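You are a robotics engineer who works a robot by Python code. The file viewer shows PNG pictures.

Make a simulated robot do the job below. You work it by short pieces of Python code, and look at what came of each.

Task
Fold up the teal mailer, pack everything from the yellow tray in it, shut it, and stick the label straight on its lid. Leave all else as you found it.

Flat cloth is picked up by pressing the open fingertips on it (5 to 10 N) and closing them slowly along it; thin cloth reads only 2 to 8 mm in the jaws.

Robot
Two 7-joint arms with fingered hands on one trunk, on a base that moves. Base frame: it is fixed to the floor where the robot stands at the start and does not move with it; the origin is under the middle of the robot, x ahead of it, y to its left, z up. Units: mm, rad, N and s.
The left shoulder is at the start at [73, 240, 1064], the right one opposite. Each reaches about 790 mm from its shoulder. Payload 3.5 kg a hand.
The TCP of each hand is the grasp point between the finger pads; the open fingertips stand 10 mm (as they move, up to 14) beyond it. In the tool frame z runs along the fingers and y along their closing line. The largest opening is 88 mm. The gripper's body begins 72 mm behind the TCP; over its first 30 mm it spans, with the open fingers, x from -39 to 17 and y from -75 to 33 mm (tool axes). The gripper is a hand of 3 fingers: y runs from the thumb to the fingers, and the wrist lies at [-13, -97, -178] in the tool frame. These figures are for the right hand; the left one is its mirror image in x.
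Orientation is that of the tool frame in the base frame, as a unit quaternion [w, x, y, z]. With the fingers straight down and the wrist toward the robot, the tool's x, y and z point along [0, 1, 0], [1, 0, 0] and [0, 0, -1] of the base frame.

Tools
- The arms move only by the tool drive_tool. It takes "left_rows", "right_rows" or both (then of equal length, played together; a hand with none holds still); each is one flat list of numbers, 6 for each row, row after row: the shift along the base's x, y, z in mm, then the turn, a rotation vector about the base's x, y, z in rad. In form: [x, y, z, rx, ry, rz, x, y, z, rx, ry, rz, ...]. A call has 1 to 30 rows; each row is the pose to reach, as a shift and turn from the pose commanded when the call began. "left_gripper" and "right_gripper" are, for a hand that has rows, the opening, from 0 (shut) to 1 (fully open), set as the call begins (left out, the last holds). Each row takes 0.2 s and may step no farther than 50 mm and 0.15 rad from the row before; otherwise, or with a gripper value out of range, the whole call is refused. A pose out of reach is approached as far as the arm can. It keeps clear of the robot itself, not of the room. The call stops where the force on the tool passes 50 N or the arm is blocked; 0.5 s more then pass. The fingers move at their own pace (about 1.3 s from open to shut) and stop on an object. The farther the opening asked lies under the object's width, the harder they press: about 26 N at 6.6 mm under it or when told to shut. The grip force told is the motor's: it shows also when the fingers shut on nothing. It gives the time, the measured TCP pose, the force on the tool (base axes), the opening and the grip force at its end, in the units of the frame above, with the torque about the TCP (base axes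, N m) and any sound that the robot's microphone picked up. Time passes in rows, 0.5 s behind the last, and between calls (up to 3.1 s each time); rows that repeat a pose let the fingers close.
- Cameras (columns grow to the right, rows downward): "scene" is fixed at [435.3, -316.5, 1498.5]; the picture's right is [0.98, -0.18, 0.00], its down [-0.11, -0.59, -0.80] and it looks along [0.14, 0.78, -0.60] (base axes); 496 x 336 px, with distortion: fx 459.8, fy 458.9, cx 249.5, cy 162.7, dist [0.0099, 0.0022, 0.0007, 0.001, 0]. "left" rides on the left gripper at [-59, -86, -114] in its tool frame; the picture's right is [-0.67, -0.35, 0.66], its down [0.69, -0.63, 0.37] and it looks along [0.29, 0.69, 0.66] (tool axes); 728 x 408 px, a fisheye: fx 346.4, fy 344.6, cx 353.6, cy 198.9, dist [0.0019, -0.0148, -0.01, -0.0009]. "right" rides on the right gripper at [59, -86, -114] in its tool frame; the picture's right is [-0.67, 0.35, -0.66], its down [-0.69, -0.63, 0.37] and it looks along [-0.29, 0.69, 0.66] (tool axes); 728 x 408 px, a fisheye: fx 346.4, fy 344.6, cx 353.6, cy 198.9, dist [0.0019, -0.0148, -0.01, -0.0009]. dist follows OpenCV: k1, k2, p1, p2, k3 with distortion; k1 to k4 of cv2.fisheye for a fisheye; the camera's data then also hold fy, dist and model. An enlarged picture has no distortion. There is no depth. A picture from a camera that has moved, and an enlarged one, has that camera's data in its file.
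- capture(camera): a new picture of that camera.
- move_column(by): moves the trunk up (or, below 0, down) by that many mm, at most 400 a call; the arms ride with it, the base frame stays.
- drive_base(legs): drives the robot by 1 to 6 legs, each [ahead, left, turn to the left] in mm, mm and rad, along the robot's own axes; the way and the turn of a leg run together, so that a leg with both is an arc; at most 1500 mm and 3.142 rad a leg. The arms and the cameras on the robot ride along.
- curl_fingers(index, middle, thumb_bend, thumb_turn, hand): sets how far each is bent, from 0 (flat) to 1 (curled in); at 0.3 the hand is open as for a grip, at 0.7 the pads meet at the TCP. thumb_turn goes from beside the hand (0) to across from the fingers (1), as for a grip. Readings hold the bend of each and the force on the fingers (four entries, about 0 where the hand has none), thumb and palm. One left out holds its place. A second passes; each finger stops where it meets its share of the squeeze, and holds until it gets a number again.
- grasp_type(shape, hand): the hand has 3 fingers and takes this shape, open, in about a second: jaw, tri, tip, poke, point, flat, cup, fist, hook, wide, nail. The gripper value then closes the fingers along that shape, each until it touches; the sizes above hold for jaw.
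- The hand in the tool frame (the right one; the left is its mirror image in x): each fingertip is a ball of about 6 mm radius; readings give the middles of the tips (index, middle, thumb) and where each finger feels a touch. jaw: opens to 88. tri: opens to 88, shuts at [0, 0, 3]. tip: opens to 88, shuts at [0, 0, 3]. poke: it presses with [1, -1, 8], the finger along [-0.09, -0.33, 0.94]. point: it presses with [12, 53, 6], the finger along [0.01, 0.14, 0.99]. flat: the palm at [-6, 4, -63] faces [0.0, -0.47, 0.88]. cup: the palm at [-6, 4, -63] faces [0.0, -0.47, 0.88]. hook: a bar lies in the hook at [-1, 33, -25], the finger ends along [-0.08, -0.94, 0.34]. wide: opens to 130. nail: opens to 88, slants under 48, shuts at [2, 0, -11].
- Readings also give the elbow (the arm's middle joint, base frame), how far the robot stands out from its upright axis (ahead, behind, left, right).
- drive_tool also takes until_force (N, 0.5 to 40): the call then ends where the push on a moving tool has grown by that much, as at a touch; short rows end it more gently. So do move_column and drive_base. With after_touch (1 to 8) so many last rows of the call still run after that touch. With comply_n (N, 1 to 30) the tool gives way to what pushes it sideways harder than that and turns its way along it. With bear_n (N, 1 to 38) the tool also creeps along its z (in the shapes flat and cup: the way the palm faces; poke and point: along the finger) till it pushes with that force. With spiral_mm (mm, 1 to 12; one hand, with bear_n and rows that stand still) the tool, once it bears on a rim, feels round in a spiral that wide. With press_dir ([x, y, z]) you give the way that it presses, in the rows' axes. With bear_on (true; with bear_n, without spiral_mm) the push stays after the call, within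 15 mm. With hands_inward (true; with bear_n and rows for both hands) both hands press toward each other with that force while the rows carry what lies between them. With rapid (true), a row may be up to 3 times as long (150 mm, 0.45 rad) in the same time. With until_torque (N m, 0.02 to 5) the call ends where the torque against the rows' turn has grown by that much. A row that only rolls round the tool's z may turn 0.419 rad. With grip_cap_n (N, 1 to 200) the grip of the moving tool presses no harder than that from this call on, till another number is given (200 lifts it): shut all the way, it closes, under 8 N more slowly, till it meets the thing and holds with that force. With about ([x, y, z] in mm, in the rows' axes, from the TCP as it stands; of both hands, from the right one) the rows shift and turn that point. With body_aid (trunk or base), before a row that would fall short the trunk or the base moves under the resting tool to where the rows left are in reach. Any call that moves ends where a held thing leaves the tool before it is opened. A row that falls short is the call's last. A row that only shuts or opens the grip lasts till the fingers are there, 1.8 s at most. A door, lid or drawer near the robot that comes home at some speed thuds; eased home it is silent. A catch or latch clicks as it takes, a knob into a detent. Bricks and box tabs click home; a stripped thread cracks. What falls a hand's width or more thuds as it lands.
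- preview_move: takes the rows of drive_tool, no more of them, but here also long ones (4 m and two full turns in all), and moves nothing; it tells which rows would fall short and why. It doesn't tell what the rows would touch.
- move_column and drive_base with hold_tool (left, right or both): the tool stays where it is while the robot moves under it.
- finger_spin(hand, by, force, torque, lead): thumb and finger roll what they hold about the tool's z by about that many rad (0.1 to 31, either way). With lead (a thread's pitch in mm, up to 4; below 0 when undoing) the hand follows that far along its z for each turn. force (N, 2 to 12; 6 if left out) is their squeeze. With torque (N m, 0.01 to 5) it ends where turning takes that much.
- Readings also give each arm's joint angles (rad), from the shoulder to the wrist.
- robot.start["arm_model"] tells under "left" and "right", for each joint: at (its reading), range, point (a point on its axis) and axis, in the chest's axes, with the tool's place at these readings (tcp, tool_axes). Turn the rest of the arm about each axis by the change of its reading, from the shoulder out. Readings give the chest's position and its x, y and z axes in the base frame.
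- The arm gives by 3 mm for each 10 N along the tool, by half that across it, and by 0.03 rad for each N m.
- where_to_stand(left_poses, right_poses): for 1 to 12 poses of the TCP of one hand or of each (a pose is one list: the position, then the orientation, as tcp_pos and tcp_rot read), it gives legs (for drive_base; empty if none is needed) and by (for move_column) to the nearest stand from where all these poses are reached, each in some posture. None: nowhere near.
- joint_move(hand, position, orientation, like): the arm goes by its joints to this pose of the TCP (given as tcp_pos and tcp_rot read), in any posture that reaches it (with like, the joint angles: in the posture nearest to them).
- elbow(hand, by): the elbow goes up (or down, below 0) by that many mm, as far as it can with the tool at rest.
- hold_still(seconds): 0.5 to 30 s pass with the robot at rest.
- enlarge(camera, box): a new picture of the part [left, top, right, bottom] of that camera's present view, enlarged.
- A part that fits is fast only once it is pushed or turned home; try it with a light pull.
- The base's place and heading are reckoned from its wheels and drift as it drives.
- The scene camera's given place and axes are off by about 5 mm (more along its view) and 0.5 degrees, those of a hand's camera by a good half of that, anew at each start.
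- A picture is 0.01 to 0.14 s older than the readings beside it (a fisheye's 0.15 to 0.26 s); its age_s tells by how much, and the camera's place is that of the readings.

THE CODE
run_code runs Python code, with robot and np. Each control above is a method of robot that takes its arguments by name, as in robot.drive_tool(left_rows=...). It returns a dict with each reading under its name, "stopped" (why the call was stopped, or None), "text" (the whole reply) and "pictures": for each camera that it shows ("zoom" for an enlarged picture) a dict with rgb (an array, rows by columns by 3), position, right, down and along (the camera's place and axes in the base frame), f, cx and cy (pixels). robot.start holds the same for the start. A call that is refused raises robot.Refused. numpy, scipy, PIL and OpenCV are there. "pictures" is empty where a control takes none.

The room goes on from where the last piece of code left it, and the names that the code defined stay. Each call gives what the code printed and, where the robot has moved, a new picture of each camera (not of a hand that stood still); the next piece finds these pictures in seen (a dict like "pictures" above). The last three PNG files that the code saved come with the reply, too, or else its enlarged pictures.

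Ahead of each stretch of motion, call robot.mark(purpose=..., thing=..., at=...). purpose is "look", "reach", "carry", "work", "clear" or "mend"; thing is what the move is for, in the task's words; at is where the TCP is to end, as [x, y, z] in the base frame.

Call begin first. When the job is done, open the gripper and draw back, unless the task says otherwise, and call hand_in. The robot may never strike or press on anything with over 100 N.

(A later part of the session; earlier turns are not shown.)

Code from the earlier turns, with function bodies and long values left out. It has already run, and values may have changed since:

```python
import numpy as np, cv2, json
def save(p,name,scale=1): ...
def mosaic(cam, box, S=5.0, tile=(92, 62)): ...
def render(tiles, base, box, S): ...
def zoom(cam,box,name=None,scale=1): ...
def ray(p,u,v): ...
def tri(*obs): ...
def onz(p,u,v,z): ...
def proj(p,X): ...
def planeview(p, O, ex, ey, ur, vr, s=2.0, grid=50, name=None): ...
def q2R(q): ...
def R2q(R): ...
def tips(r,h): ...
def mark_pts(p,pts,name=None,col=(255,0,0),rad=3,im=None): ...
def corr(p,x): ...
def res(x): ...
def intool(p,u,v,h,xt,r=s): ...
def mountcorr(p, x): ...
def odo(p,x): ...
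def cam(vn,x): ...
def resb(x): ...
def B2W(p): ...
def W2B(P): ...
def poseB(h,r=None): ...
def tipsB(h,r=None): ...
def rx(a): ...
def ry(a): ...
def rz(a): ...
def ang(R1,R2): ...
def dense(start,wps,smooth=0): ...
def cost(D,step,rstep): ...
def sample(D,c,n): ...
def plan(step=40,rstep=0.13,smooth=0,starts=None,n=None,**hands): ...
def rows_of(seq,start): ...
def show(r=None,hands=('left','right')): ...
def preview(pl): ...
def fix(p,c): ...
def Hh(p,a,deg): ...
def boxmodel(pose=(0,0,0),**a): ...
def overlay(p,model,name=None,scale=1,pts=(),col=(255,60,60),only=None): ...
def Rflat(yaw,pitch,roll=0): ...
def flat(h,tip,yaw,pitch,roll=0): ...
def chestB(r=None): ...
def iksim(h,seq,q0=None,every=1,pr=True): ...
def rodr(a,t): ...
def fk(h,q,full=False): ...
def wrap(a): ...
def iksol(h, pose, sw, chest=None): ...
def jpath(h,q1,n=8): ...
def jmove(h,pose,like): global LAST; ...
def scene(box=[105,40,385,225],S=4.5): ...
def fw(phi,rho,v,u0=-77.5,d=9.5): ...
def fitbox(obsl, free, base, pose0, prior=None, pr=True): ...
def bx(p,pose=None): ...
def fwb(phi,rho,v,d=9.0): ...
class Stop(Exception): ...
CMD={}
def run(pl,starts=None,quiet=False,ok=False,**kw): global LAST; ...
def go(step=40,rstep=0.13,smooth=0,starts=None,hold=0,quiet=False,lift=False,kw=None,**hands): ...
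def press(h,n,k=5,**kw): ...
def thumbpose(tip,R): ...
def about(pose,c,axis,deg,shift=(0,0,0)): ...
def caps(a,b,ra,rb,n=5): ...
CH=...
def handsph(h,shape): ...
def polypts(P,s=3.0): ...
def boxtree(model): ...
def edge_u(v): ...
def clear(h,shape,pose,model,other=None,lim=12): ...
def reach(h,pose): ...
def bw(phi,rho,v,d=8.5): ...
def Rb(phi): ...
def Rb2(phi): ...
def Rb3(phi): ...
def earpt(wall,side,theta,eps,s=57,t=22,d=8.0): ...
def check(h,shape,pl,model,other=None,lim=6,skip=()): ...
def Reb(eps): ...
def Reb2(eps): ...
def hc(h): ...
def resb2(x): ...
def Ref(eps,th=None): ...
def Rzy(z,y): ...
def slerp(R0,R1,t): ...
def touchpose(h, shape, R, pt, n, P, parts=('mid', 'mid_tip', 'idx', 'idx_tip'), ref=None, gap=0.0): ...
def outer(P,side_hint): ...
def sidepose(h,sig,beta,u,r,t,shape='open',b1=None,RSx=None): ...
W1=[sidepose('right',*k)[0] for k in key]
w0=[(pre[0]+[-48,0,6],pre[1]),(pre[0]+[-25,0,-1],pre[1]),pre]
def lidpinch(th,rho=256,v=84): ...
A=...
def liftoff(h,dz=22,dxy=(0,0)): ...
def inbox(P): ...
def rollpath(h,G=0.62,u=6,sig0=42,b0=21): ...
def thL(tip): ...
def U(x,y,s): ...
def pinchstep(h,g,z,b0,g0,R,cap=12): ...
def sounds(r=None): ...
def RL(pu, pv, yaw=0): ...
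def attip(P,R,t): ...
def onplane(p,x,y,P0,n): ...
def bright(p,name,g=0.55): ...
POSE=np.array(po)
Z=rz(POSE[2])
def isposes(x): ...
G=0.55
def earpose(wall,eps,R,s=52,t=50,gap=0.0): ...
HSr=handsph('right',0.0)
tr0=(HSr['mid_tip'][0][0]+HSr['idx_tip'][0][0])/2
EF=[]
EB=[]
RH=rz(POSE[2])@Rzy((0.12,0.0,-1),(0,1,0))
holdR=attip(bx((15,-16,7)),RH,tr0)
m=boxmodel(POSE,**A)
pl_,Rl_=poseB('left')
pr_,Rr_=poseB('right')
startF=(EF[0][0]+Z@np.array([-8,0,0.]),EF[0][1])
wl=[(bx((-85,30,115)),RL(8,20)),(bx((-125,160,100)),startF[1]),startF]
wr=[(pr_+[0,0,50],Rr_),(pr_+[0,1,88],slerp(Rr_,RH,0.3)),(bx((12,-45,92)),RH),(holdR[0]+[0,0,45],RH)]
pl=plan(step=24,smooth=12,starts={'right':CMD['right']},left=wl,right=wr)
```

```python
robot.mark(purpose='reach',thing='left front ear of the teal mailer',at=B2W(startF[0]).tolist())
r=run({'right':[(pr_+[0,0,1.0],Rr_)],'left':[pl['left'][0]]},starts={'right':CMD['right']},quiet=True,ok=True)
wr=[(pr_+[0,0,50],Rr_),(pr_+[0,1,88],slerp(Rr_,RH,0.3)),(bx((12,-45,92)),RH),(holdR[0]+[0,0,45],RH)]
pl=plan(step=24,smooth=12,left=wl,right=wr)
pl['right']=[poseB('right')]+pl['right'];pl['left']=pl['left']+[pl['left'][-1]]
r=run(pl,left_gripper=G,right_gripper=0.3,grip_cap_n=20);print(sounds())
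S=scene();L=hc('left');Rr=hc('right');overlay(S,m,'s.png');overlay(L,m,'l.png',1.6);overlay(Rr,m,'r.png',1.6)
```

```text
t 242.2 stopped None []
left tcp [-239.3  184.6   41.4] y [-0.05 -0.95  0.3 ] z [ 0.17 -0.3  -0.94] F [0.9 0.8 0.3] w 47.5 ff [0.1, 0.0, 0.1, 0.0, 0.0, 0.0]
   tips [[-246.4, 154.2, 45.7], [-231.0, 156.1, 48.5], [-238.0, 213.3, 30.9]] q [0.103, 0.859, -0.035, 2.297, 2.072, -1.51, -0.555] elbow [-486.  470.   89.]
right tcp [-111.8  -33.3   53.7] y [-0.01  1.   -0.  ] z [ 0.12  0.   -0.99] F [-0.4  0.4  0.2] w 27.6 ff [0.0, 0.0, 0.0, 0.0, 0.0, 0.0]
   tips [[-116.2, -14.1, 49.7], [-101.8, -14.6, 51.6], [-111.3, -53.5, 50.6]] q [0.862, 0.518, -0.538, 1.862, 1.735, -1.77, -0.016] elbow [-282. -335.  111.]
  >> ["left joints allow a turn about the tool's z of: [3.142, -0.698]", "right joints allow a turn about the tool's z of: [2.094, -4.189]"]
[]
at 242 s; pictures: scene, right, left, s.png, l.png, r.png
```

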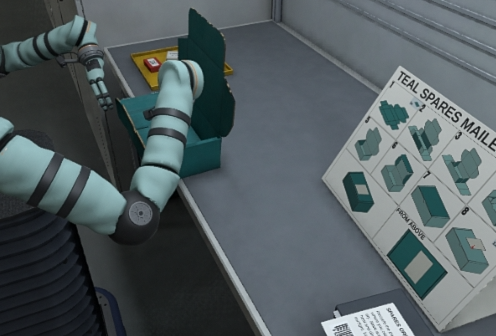

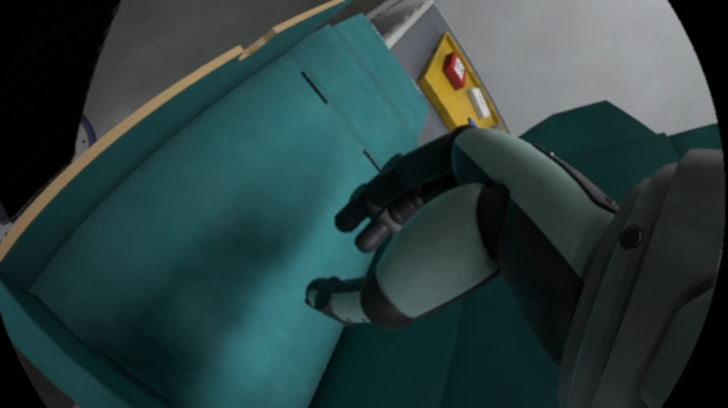

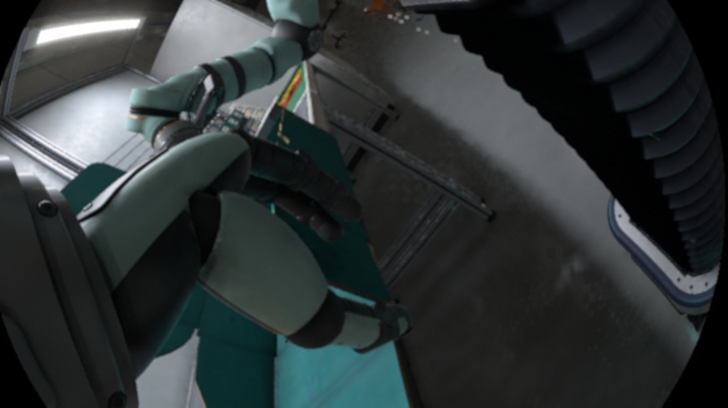

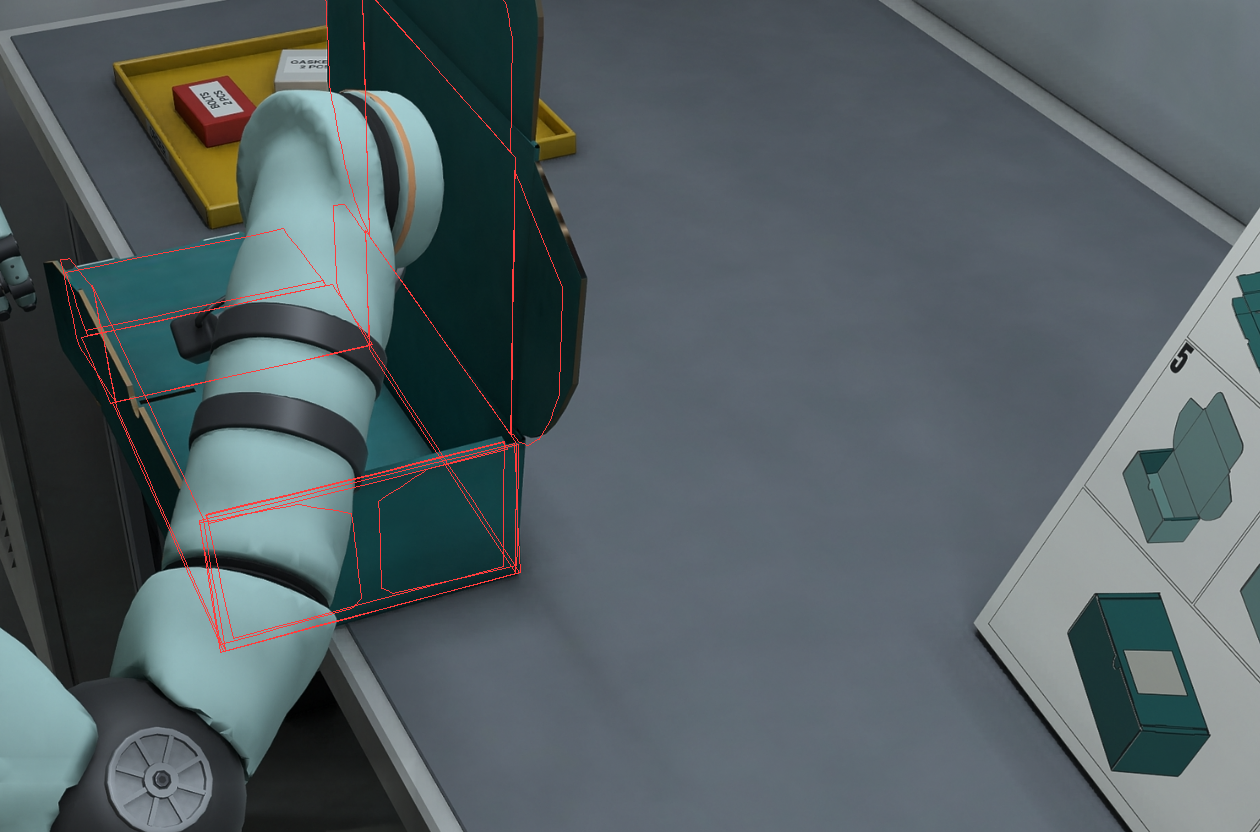

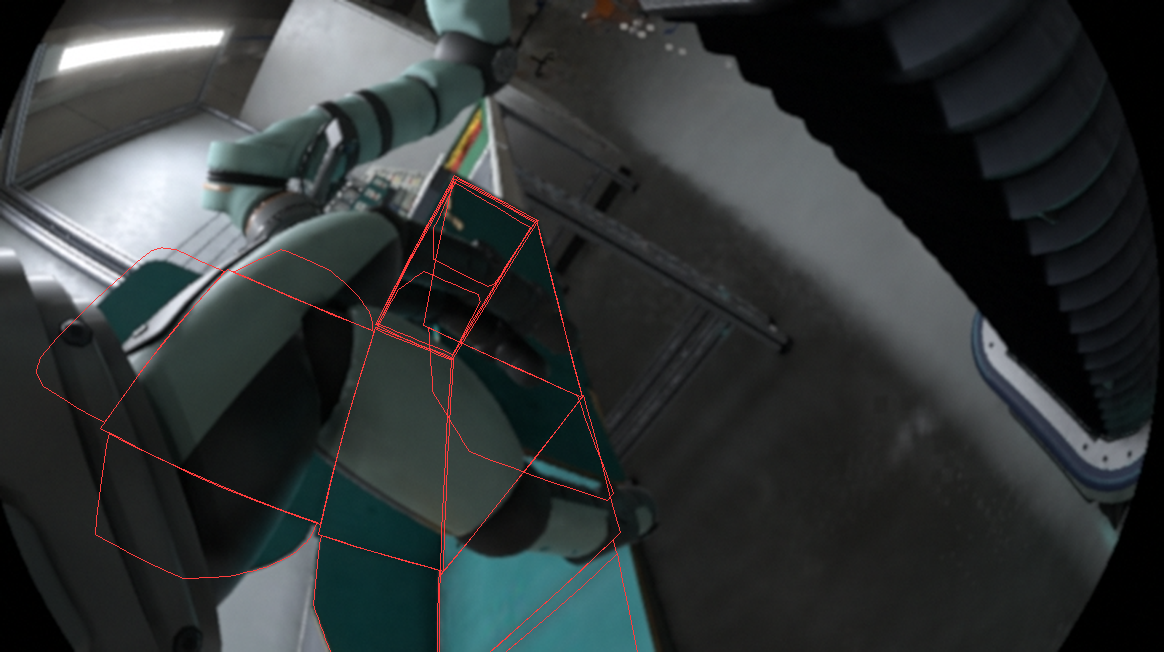

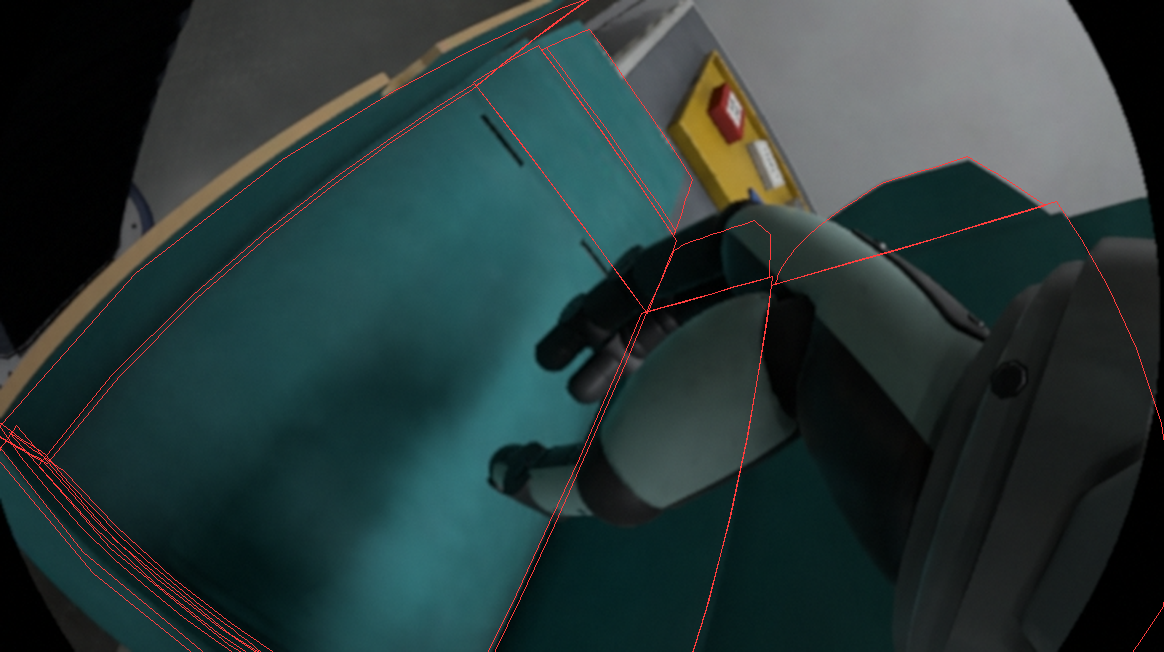

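```python
obs=[(S,'Sr',1,521,572),(S,'L',3,538,145),(S,'Il',3,70,267),(S,'B',3,525,440),(Rr,'Il',3,*U(578,21,1.6)),(Rr,'Il',2,*U(690,178,1.6)),(Rr,'Dl',6,*U(968,157,1.6)),(S,'EFl',4,47,263),(S,'EFl',1,63,350),(L,'Sr',0,*U(538,221,1.6))]
po,A2=fitbox(obs,['B','F','EFl'],A,POSE)
POSE=np.array(po);A.update(B=A2['B'],F=87.5,EFl=-5);Z=rz(POSE[2])
holdR=attip(bx((15,-16,7)),RH,tr0)
robot.mark(purpose='work',thing='floor of the teal mailer, held down',at=B2W(holdR[0]).tolist())
r=go(step=14,quiet=True,kw=dict(right_gripper=0.0),right=[(holdR[0]+[0,0,5],RH)])
r=press('right',15,k=4,press_dir=[0,0,-1]);print(inbox(tipsB('right')).round(1))
EF=[];EB=[]
for eps,pu,pv in((0,10,18),(22,10,18),(45,8,18),(70,6,18),(95,3,18),(120,0,18),(143,0,18)):
    EF.append(earpose('F',eps,RL(pu,pv))[0])
A['EFl']=80
for eps,pu,pv in((-2,6,32),(20,8,32),(45,12,32),(70,14,30),(95,16,27),(120,20,24),(143,24,22)):
    po,mm=earpose('B',eps,RL(pu,pv),t=52,gap=(10 if eps<0 else 0));EB.append(po)
    print('B',eps,inbox(po[0]).round(0),reach('left',po),[c for c in clear('left',G,po,mm,(0.0,poseB('right')),9) if not('EBl' in c and c[:3] in('mid','idx'))])
mid=[(bx((8,135,46)),RL(3,20)),(bx((28,190,42)),RL(5,26)),(bx((60,238,38)),RL(6,32)),(bx((112,238,36)),RL(6,32))]
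plm=plan(step=12,smooth=10,starts={'left':EF[-1]},left=mid+[EB[0]])
check('left',G,plm['left'],boxmodel(POSE,**A),(0.0,poseB('right')),lim=7)
```

```text
pose [-122.2   -8.6    0.7] {'F': 85.1, 'B': 84.6, 'L': -0.1, 'EFr': 90.0, 'Dr': 3.3, 'Dl': 0.0, 'EBr': 90.0, 'EBl': -2.0, 'Sr': 90.0, 'Ir': 180.0, 'I1r': 90.0, 'Sl': 0.0, 'EFl': -13.4} res [ 0. -5. -2.  6. -6.  4. -1. -3.  7.  4.  2. -1.  1.  6.  1.  0.  1.  3. -0.  2.]
t 244.6 stopped None [('left_mean force', [-0.07, 0.26, 0.17]), ('right_mean force', [-0.54, 2.47, 10.26])]
right tcp [-109.2  -27.1    9.9] y [-0.01  1.    0.01] z [ 0.12  0.01 -0.99] F [-3.   4.1 13.2] w 0.0 ff [0.0, 0.0, 0.0, 0.1, 0.0, 0.0]
   tips [[-114.1, -27.8, 7.1], [-101.1, -25.6, 7.7], [-108.4, -25.8, 10.1]] q [0.775, 0.456, -0.539, 1.794, 1.63, -1.714, -0.141] elbow [-299. -325.   87.]
  >> ['left_mean force: [-0.07, 0.26, 0.17]', 'right_mean force: [-0.54, 2.47, 10.26]', 'right_still pressing with: 15', "right joints allow a turn about the tool's z of: [1.92, -4.014]"]
[[  7.8 -19.3   7.1]
 [ 20.8 -17.3   7.7]
 [ 13.5 -17.4  10.1]]
B -2 [113. 196.  34.] 544 []
B 20 [ 78. 199.  37.] 508 []
B 45 [ 54. 190.  40.] 475 []
B 70 [ 37. 173.  42.] 448 []
B 95 [ 30. 153.  44.] 428 []
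B 120 [ 32. 131.  46.] 413 []
B 143 [ 42. 113.  46.] 409 []
at 245 s; pictures: scene, right
```

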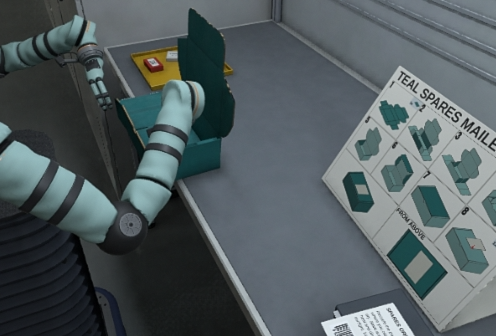

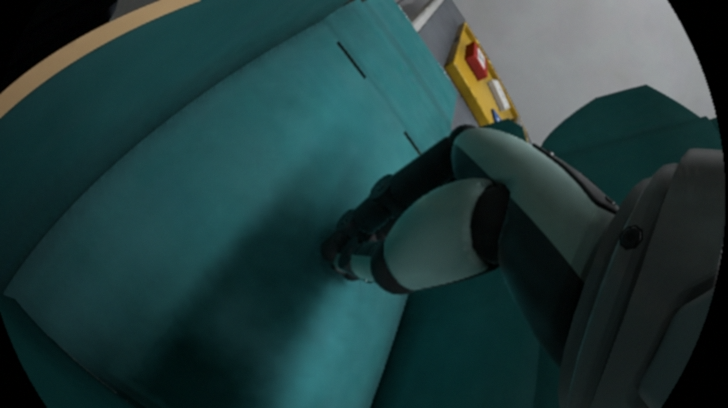

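```python
p1=plan(step=17,left=EF)['left'];p2=plan(step=26,smooth=10,starts={'left':EF[-1]},left=mid+[EB[0]])['left']
robot.mark(purpose='work',thing='left front ear of the teal mailer',at=B2W(EF[-1][0]).tolist())
r=run({'left':p1+[p1[-1]]})
robot.mark(purpose='reach',thing='left back ear of the teal mailer',at=B2W(EB[0][0]).tolist())
r=run({'left':p2},starts={'left':CMD['left']})
m=boxmodel(POSE,**A)
S=scene();L=hc('left');Rr=hc('right');overlay(S,m,'s.png');overlay(L,m,'l.png',1.6);overlay(Rr,m,'r.png',1.6)
```

```text
t 248.0 stopped None []
left tcp [-165.4  104.7   42. ] y [ 0.02 -0.95  0.31] z [ 0.01 -0.31 -0.95] F [0.6 1.7 0.1] w 47.8 ff [1.1, 0.0, 0.0, 0.1, 0.1, 0.1]
   tips [[-170.6, 74.7, 48.0], [-154.1, 75.0, 49.1], [-166.4, 133.3, 31.3]] q [0.524, 0.714, -0.347, 2.004, 1.99, -1.52, -0.316] elbow [-367.  416.   83.]
  >> ['left_touch: [[-11.3, 40.6, -9.1], -, -]', 'right_still pressing with: 15', "left joints allow a turn about the tool's z of: [4.014, -1.92]"]
t 250.5 stopped None []
left tcp [-14.5 188.4  30.7] y [-0.04 -0.85  0.52] z [ 0.09 -0.53 -0.85] F [ 0.2 -0.7  1.2] w 47.9 ff [0.1, 0.0, 0.1, 0.0, 0.0, 0.0]
   tips [[-20.1, 160.8, 42.9], [-5.0, 161.2, 45.7], [-13.6, 213.6, 13.5]] q [0.777, 0.613, -0.187, 1.145, 2.389, -1.763, -0.927] elbow [-300.  381.  113.]
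  >> ['right_still pressing with: 15', "left joints allow a turn about the tool's z of: [3.142, -2.793]"]
at 250 s; pictures: scene, left, s.png, l.png, r.png
```

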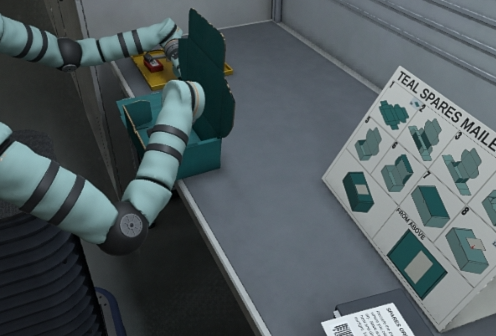

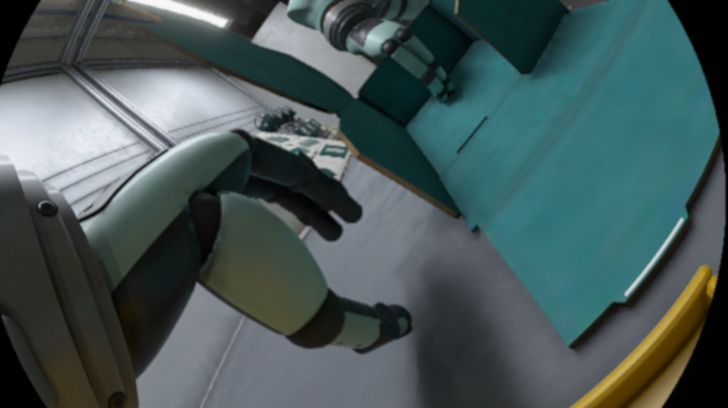

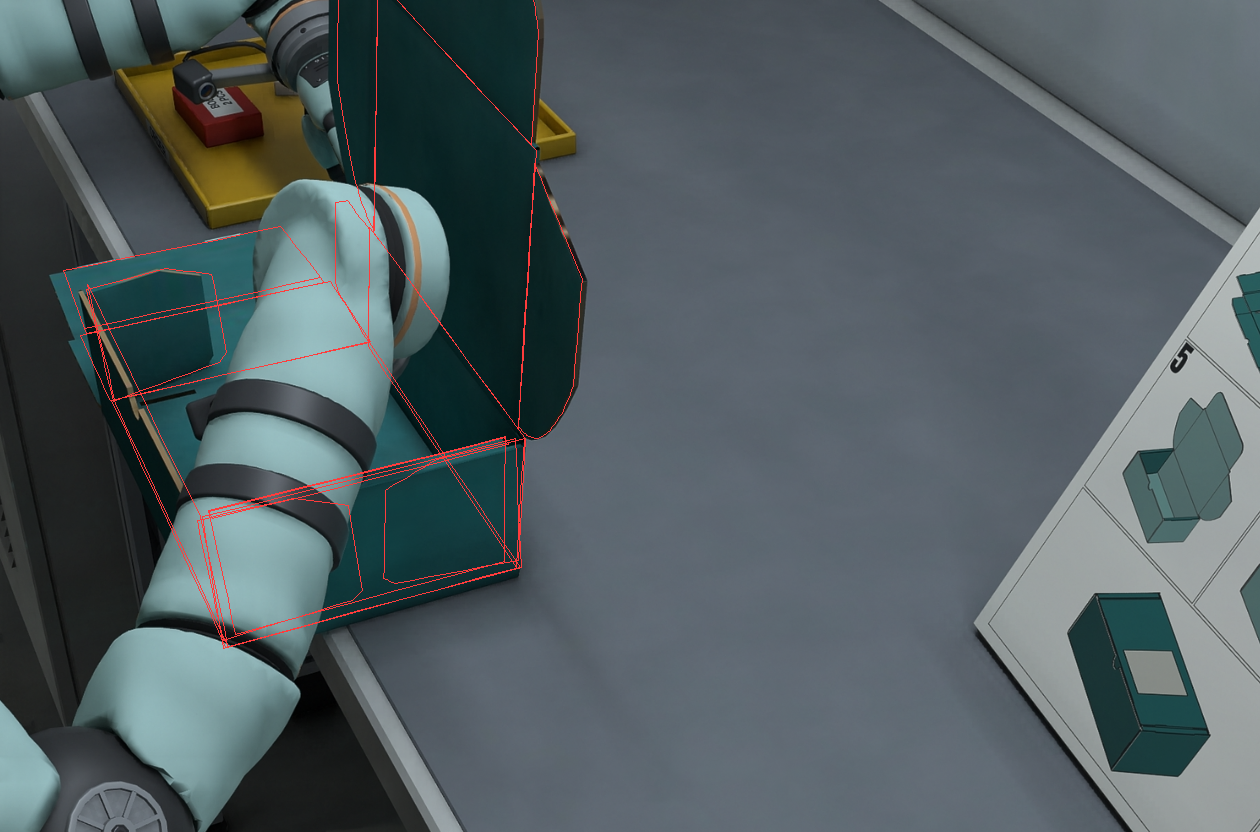

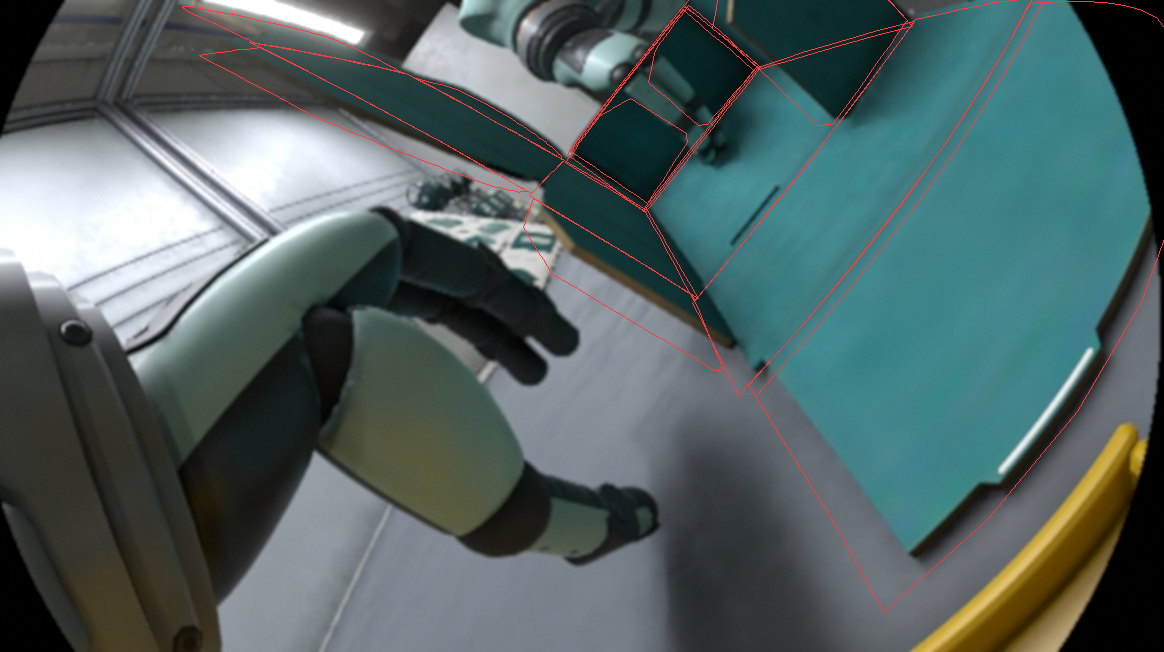

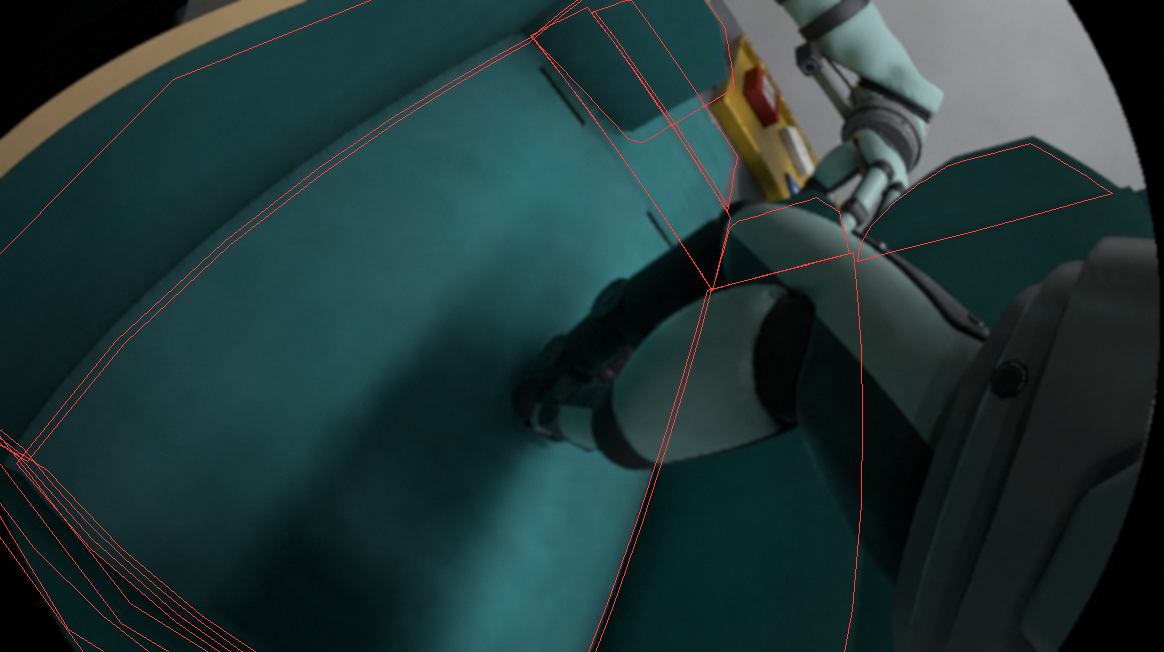

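```python
obs=[(S,'Sr',1,519,575),(S,'L',3,538,146),(S,'Il',3,50,275),(S,'Sl',3,68,341),(S,'F',2,81,292),(L,'Il',2,*U(910,553,1.6)),(L,'Sl',2,*U(755,369,1.6)),(L,'base',2,*U(702,298,1.6)),(L,'base',1,*U(648,205,1.6)),(L,'EFl',2,*U(838,119,1.6)),(Rr,'EFl',2,*U(635,130,1.6)),(Rr,'Dl',6,*U(1032,137,1.6))]
po,A2=fitbox(obs,['B','F','EFl'],A,POSE)
POSE=np.array(po);A.update(A2);Z=rz(POSE[2])
EB=[]
for eps,pu,pv in((0,6,31),(22,8,31),(45,12,31),(70,14,29),(95,16,27),(120,20,24),(143,24,22)):
    po,mm=earpose('B',eps,RL(pu,pv),t=54);EB.append(po)
    print('B',eps,inbox(po[0]).round(0),reach('left',po),[c for c in clear('left',G,po,mm,(0.0,poseB('right')),9) if not('EBl' in c and c[:3] in('mid','idx'))])
A['EBl']=79
print([ (p[0].round(0).tolist(),p[1][:,2].round(2).tolist(),p[1][:,1].round(2).tolist()) for p in w0+W1])
```

```text
pose [-126.4  -13.7    1.5] {'F': 89.0, 'B': 83.9, 'L': -0.1, 'EFr': 90.0, 'Dr': 3.3, 'Dl': 0.0, 'EBr': 90.0, 'EBl': -2.0, 'Sr': 90.0, 'Ir': 180.0, 'I1r': 90.0, 'Sl': 0.0, 'EFl': 73.1} res [ 0. -2.  1.  9.  3.  3.  2.  2.  2. -1.  4.  3. -1.  1.  0. -7. -1.  1. -1. -3. -2. -1. -1.  1.]
B 0 [100. 197.  37.] 520 []
B 22 [ 77. 199.  40.] 494 []
B 45 [ 54. 190.  42.] 463 []
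B 70 [ 38. 173.  45.] 436 []
B 95 [ 31. 153.  47.] 418 []
B 120 [ 33. 131.  48.] 404 []
B 143 [ 42. 113.  49.] 401 []
[([-294.0, -254.0, -19.0], [0.16, 0.99, 0.0], [0.99, -0.16, 0.0]), ([-271.0, -254.0, -26.0], [0.16, 0.99, 0.0], [0.99, -0.16, 0.0]), ([-246.0, -254.0, -25.0], [0.16, 0.99, 0.0], [0.99, -0.16, 0.0]), ([-243.0, -254.0, -17.0], [0.16, 0.99, 0.0], [0.99, -0.16, 0.0]), ([-242.0, -254.0, 9.0], [0.16, 0.99, 0.0], [0.99, -0.16, 0.0]), ([-235.0, -249.0, 40.0], [0.16, 0.99, 0.0], [0.99, -0.16, 0.0]), ([-215.0, -238.0, 73.0], [0.12, 0.99, -0.04], [0.99, -0.12, 0.04]), ([-191.0, -223.0, 97.0], [0.03, 0.99, -0.17], [0.99, -0.0, 0.16]), ([-182.0, -201.0, 114.0], [-0.07, 0.94, -0.35], [0.94, 0.17, 0.29]), ([-177.0, -172.0, 123.0], [-0.12, 0.86, -0.49], [0.87, 0.33, 0.36]), ([-172.0, -153.0, 124.0], [-0.15, 0.78, -0.61], [0.8, 0.45, 0.39]), ([-167.0, -138.0, 120.0], [-0.15, 0.69, -0.71], [0.71, 0.57, 0.41]), ([-161.0, -121.0, 109.0], [-0.14, 0.58, -0.8], [0.61, 0.68, 0.39]), ([-155.0, -111.0, 91.0], [-0.1, 0.47, -0.88], [0.51, 0.78, 0.36])]
at 250 s; pictures: none, as the robot has not moved
```

```python
EB=[earpose('B',eps,RL(pu,pv),t=54)[0] for eps,pu,pv in((0,6,31),(22,8,31),(45,12,31),(70,14,29),(95,16,27),(115,20,24),(132,22,23))]
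EBend=[earpose('B',e,RL(24,22),t=54)[0] for e in(143,156)]
robot.mark(purpose='work',thing='left back ear of the teal mailer',at=B2W(EBend[0][0]).tolist())
r=go(step=17,left=EB,quiet=True)
r=go(step=5,starts={'left':CMD['left']},kw=dict(until_force=3),left=EBend);print(inbox(tipsB('left')).round(1))
L=hc('left');Rr=hc('right');m=boxmodel(POSE,**dict(A,EBl=145));overlay(L,m,'l.png',1.6,only=['EBl','EFl']);overlay(Rr,m,'r.png',1.6,only=['EBl','EFl'])
```

```text
t 254.2 stopped None []
left tcp [-76.8  91.8  47.4] y [-0.12 -0.94  0.32] z [ 0.39 -0.34 -0.86] F [-0.5 -0.5 -0.5] w 47.4 ff [0.1, 0.7, 0.1, 0.0, 0.0, 0.0]
   tips [[-83.6, 62.2, 52.2], [-70.0, 63.0, 57.0], [-73.2, 120.1, 36.3]] q [0.56, 0.531, -0.248, 1.866, 1.756, -1.438, -0.726] elbow [-354.  374.   60.]
  >> ['left_touch: [-, [12.7, 29.7, 10.5], -]', 'right_still pressing with: 15', "left joints allow a turn about the tool's z of: [4.887, -1.396]"]
[[ 44.8  74.8  52.2]
 [ 58.5  75.2  57. ]
 [ 56.8 132.3  36.3]]
at 254 s; pictures: scene, left, l.png, r.png
```

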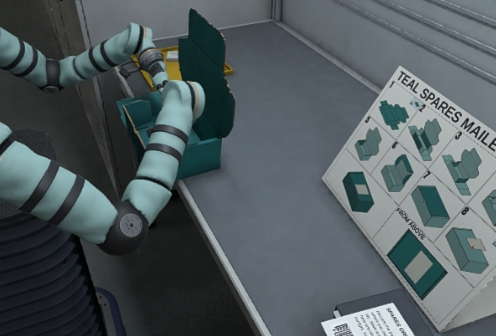

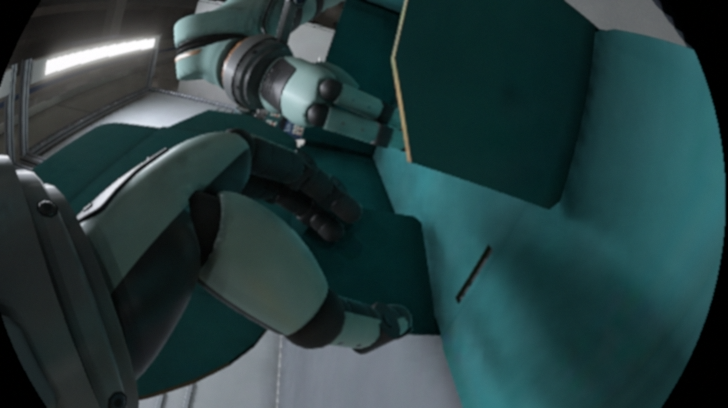

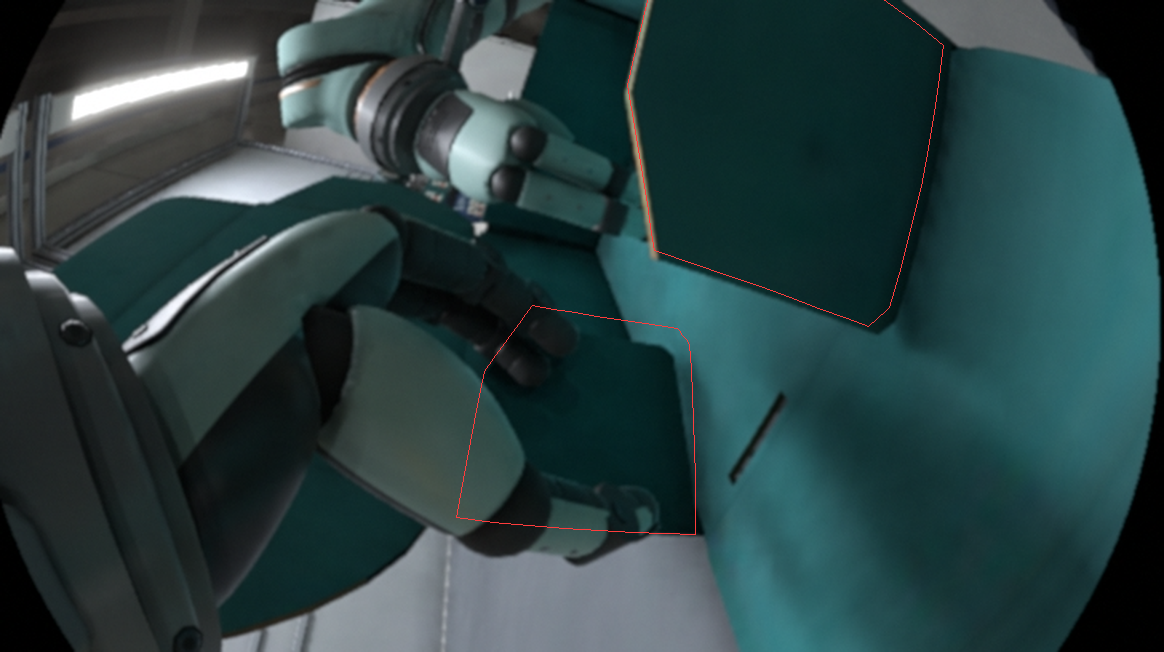

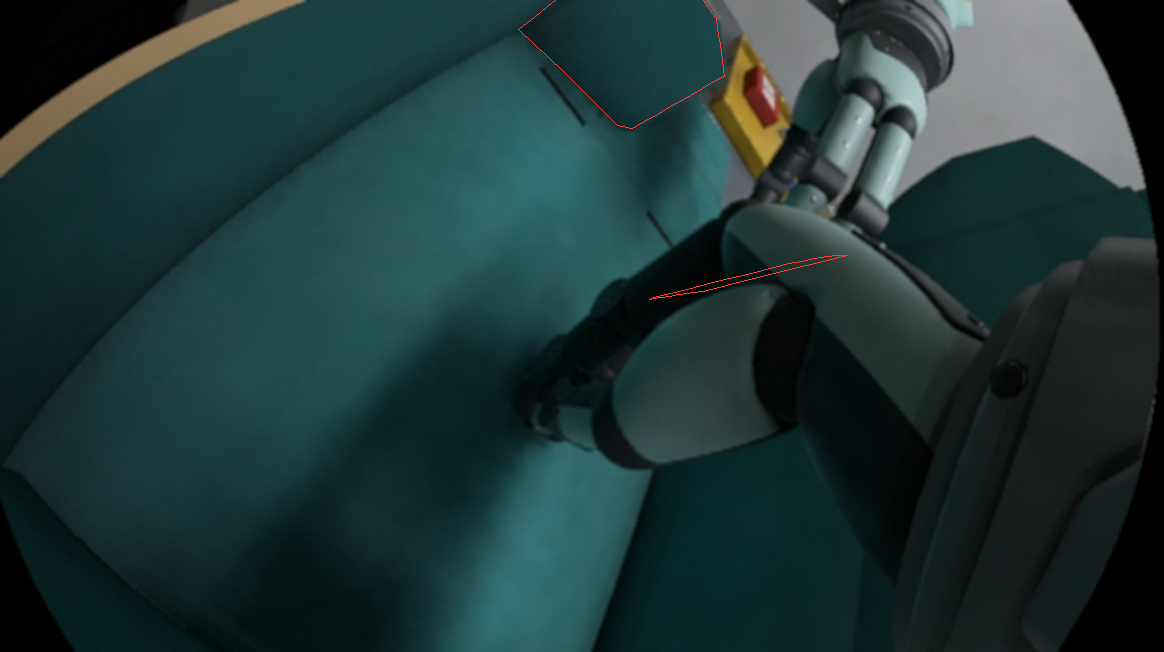

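```python
A['EBl']=82;m=boxmodel(POSE,**A)
back=[earpose('B',eps,RL(pu,pv),t=54)[0] for eps,pu,pv in((135,21,22),(115,16,22),(95,12,22))]
EF=[earpose('F',eps,RL(pu,18),t=54)[0] for eps,pu in((75,5),(97,2),(120,-2),(140,-5),(157,-8))]
rnd=[(bx((25,186,47)),RL(9,20)),(bx((0,197,47)),RL(7,19))]
p1=plan(step=20,smooth=6,starts={'left':CMD['left']},left=back+rnd+[EF[0]])['left']
check('left',G,p1,m,(0.0,poseB('right')),lim=5,skip=('EBl',))
for eps,po in zip((75,97,120,140,157),EF): print(eps,inbox(po[0]).round(0),[c for c in clear('left',G,po,boxmodel(POSE,**dict(A,EFl=eps)),(0.0,poseB('right')),6)])
p2=plan(step=16,starts={'left':EF[0]},left=EF[1:])['left']
robot.mark(purpose='work',thing='left front ear of the teal mailer',at=B2W(EF[-1][0]).tolist())
r=run({'left':p1+p2+[p2[-1]]},starts={'left':CMD['left']})
Rr=hc('right');overlay(Rr,boxmodel(POSE,**dict(A,EFl=157)),'r.png',1.6,only=['EBl','EFl'])
```

```text
left 7 372 ['mid-EFl 0']
75 [-33. 175.  47.] ['mid-EFl 2']
97 [-26. 153.  47.] ['mid-EFl 2']
120 [-30. 130.  47.] ['mid-EFl 4', 'idx_tip-EFl 2', 'idx-EFl 3']
140 [-37. 115.  47.] ['idx_tip-EFl 2', 'idx-EFl 3']
157 [-48. 105.  47.] ['idx_tip-EFl 2', 'idx-EFl 3']
t 257.2 stopped None []
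left tcp [-176.2   88.7   48.5] y [ 0.07 -0.95  0.3 ] z [-0.12 -0.31 -0.94] F [-0.3  0.3  0. ] w 48.1 ff [0.8, 0.0, 0.0, 0.1, 0.0, 0.0]
   tips [[-179.9, 59.4, 54.4], [-165.7, 59.3, 53.2], [-179.0, 117.2, 38.1]] q [0.586, 0.724, -0.414, 1.99, 2.044, -1.518, -0.176] elbow [-355.  413.   92.]
  >> ['left_touch: [[-12.1, 37.5, -8.6], -, -]', 'right_still pressing with: 15', "left joints allow a turn about the tool's z of: [4.014, -2.094]"]
at 257 s; pictures: scene, left, r.png
```

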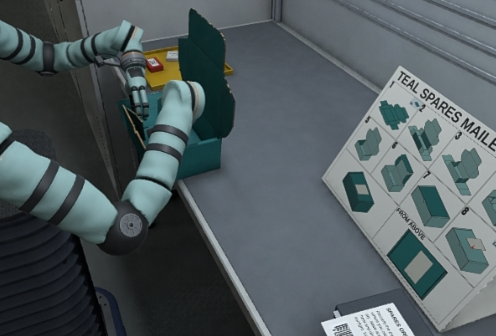

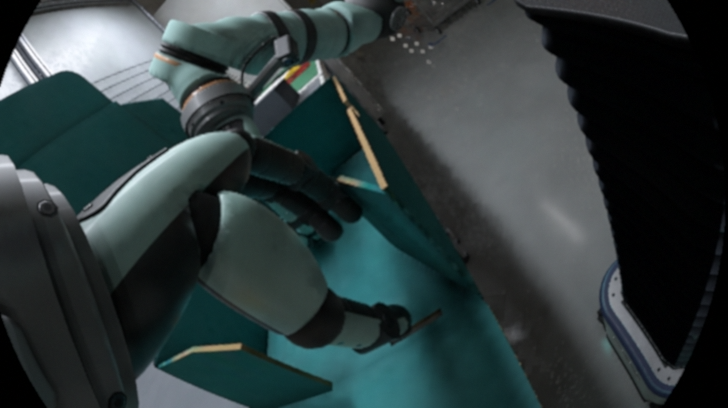

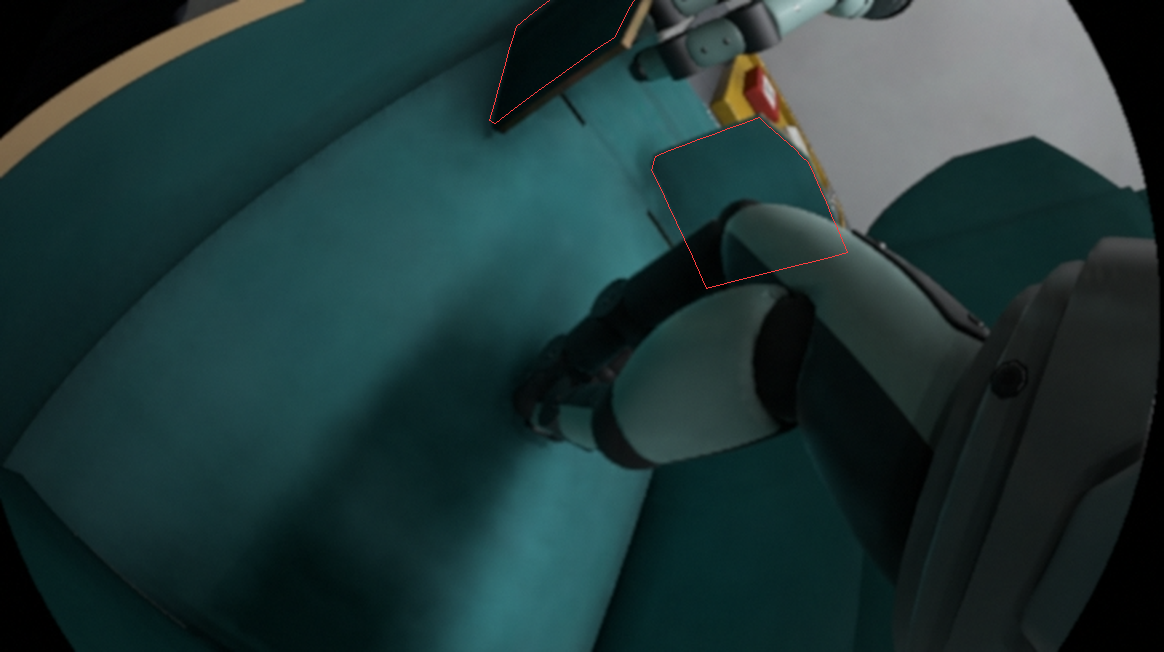

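```python
A.update(EFl=81,EBl=82,Sl=0,Il=0);A.pop('I1l',None);m=boxmodel(POSE,**A)
G2=0.62
Rh=Z@Rzy((0.16,-1,0),(1,0,0))
HS=handsph('left',G2);tipi=HS['idx_tip'][0][0]
under=attip(bx((-55,243,-21)),Rh,tipi);preu=attip(bx((-105,246,-19)),Rh,tipi)
print('under',under[0].round(0),clear('left',G2,under,m,None,25))
ret=[earpose('F',eps,RL(pu,18),t=54)[0] for eps,pu in((135,-3),(110,0),(85,3))]
wl=ret+[(bx((-45,215,55)),slerp(RL(5,20),Rh,0.15)),(bx((-110,250,48)),slerp(RL(5,20),Rh,0.6)),(preu[0]+Z@np.array([-12,0,22.]),Rh),preu]
pl=plan(step=28,smooth=10,starts={'left':CMD['left']},left=wl)
check('left',G2,pl['left'],m,(0.0,poseB('right')),lim=10,skip=('EFl',))
WL=rollpath('left',G=G2,u=4)
lift=[attip(bx(p),Rh,tipi) for p in((-55,243,-10),(-54,243,12),(-48,238,42),(-30,229,73))]
full=plan(step=20,smooth=6,starts={'left':preu},left=[under]+lift+WL)
print(len(pl['left']),len(full['left']))
preview({'left':pl['left']+full['left']})
q=iksim('left',pl['left']+full['left'],every=4)
```

```text
under [-220.  224.  -26.] ['mid_tip-table 22', 'mid-table 13', 'idx_tip-Il 15', 'idx_tip-table 23', 'idx-Il 10', 'idx-table 24']
(42, 21) 55 [-28. 223.  96.] [-61. 225.  89.] 362 ['idx-Il 6']
(55, 21) 56 [-27. 201. 114.] [-59. 206. 104.] 354 ['idx-Il 7']
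(72, 21) 56 [-24. 166. 127.] [-53. 177. 114.] 350 ['idx-Il 7']
(88, 22) 55 [-20. 131. 128.] [-44. 149. 112.] 354 ['mid-Il 7', 'idx-Il 8']
(90, 42) 53 [-14. 114. 118.] [-32. 139. 104.] 364 ['mid-Il 7']
(90, 62) 53 [ -7. 104. 109.] [-15. 135.  98.] 371 ['mid-Il 7', 'idx-Il 9']
(90, 80) 49 [ -1. 102.  98.] [ -3. 135.  93.] 371 ['mid-Il 9', 'idx-Il 8']
(90, 98) 46 [  1. 101.  85.] [  2. 135.  83.] 370 ['idx-Il 8']
(90, 114) 47 [  1. 101.  71.] [  2. 135.  69.] 371 ['idx-Il 7', 'th_tip-EBl 7', 'th-Rl 8']
(90, 128) 52 [  1. 101.  57.] [  2. 135.  54.] 373 ['idx-Il 7', 'th_tip-EFl 4', 'th-EFl 3']
19 27
46 rows: every row is in reach
left fingertips at the last pose, as now bent (base frame): [[393.0, 667.0, 913.0], [406.0, 671.0, 917.0], [382.0, 728.0, 916.0]]
0 q [ 0.55  0.74 -0.35  1.97  2.05 -1.52 -0.31] err 0.0 0.0 elbow [-365.  423.   91.] wrist [-148.  260.  185.]
4 q [ 0.24  0.85 -0.05  1.95  2.32 -1.47 -0.46] err 0.0 0.0 elbow [-449.  464.   90.] wrist [-184.  376.  158.]
8 q [-0.03  0.77  0.08  1.98  2.44 -1.34 -0.32] err 0.0 0.0 elbow [-525.  455.   71.] wrist [-243.  414.  105.]
12 q [-0.27  0.61  0.17  2.02  2.48 -1.22 -0.15] err 0.0 0.0 elbow [-604.  419.   55.] wrist [-316.  423.   51.]
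16 q [-0.47  0.39  0.15  2.04  2.4  -1.07  0.03] err 0.0 0.0 elbow [-669.  357.   49.] wrist [-389.  395.   -3.]
20 q [-0.35  0.3   0.13  1.89  2.31 -1.02  0.12] err 0.0 0.0 elbow [-636.  334.   23.] wrist [-359.  381.  -38.]
24 q [-0.31  0.38  0.14  2.09  2.13 -0.89  0.38] err 0.0 0.0 elbow [-625.  358.   28.] wrist [-338.  375.   30.]
28 q [-0.06  0.56  0.15  2.05  2.13 -1.01  0.45] err 0.0 0.0 elbow [-542.  407.   34.] wrist [-261.  389.   93.]
32 q [ 0.22  0.68  0.02  2.09  2.03 -1.16  0.43] err 0.0 0.0 elbow [-454.  429.   56.] wrist [-205.  344.  171.]
36 q [ 0.49  0.72 -0.17  2.06  1.94 -1.34  0.32] err 0.0 0.0 elbow [-378.  423.   83.] wrist [-167.  283.  219.]
40 q [ 0.72  0.74 -0.35  2.04  1.89 -1.53  0.16] err 0.0 0.0 elbow [-324.  414.  118.] wrist [-149.  231.  255.]
44 q [ 0.82  0.73 -0.53  2.05  1.75 -1.66 -0.02] err 0.0 0.0 elbow [-300.  400.  132.] wrist [-155.  184.  253.]
45 q [ 0.78  0.71 -0.53  2.03  1.7  -1.63 -0.06] err 0.0 0.0 elbow [-309.  399.  120.] wrist [-155.  184.  233.]
at 257 s; pictures: scene
```

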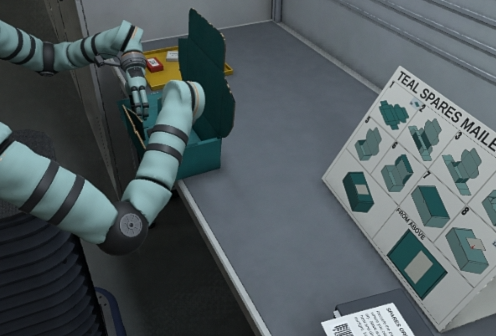

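```python
robot.mark(purpose='reach',thing='left side wall of the teal mailer',at=B2W(under[0]).tolist())
r=run(pl,starts={'left':CMD['left']},left_gripper=G2)
S=scene();L=hc('left');Rr=hc('right');overlay(S,m,'s.png');overlay(L,m,'l.png',1.6,pts=[np.array([edge_u(v),v,-3]) for v in(100,150,200,250,300)]+[bx((-55,243,-21))]);overlay(Rr,m,'r.png',1.6,only=['EBl','EFl'])
```

```text
t 261.6 stopped None []
left tcp [-268.6  225.3  -25.3] y [ 0.98  0.18 -0.  ] z [ 0.18 -0.98 -0.  ] F [0.6 0.4 0.8] w 52.6 ff [0.0, 0.0, 0.1, 0.1, 0.0, 0.1]
   tips [[-235.3, 228.9, -20.7], [-235.9, 228.3, -34.2], [-300.7, 217.4, -25.1]] q [-0.478, 0.464, 0.016, 1.955, 2.512, -0.878, -0.119] elbow [-668.  372.   58.]
  >> ['right_still pressing with: 15', "left joints allow a turn about the tool's z of: [0.873, -2.618]"]
at 262 s; pictures: scene, left, s.png, l.png, r.png
```

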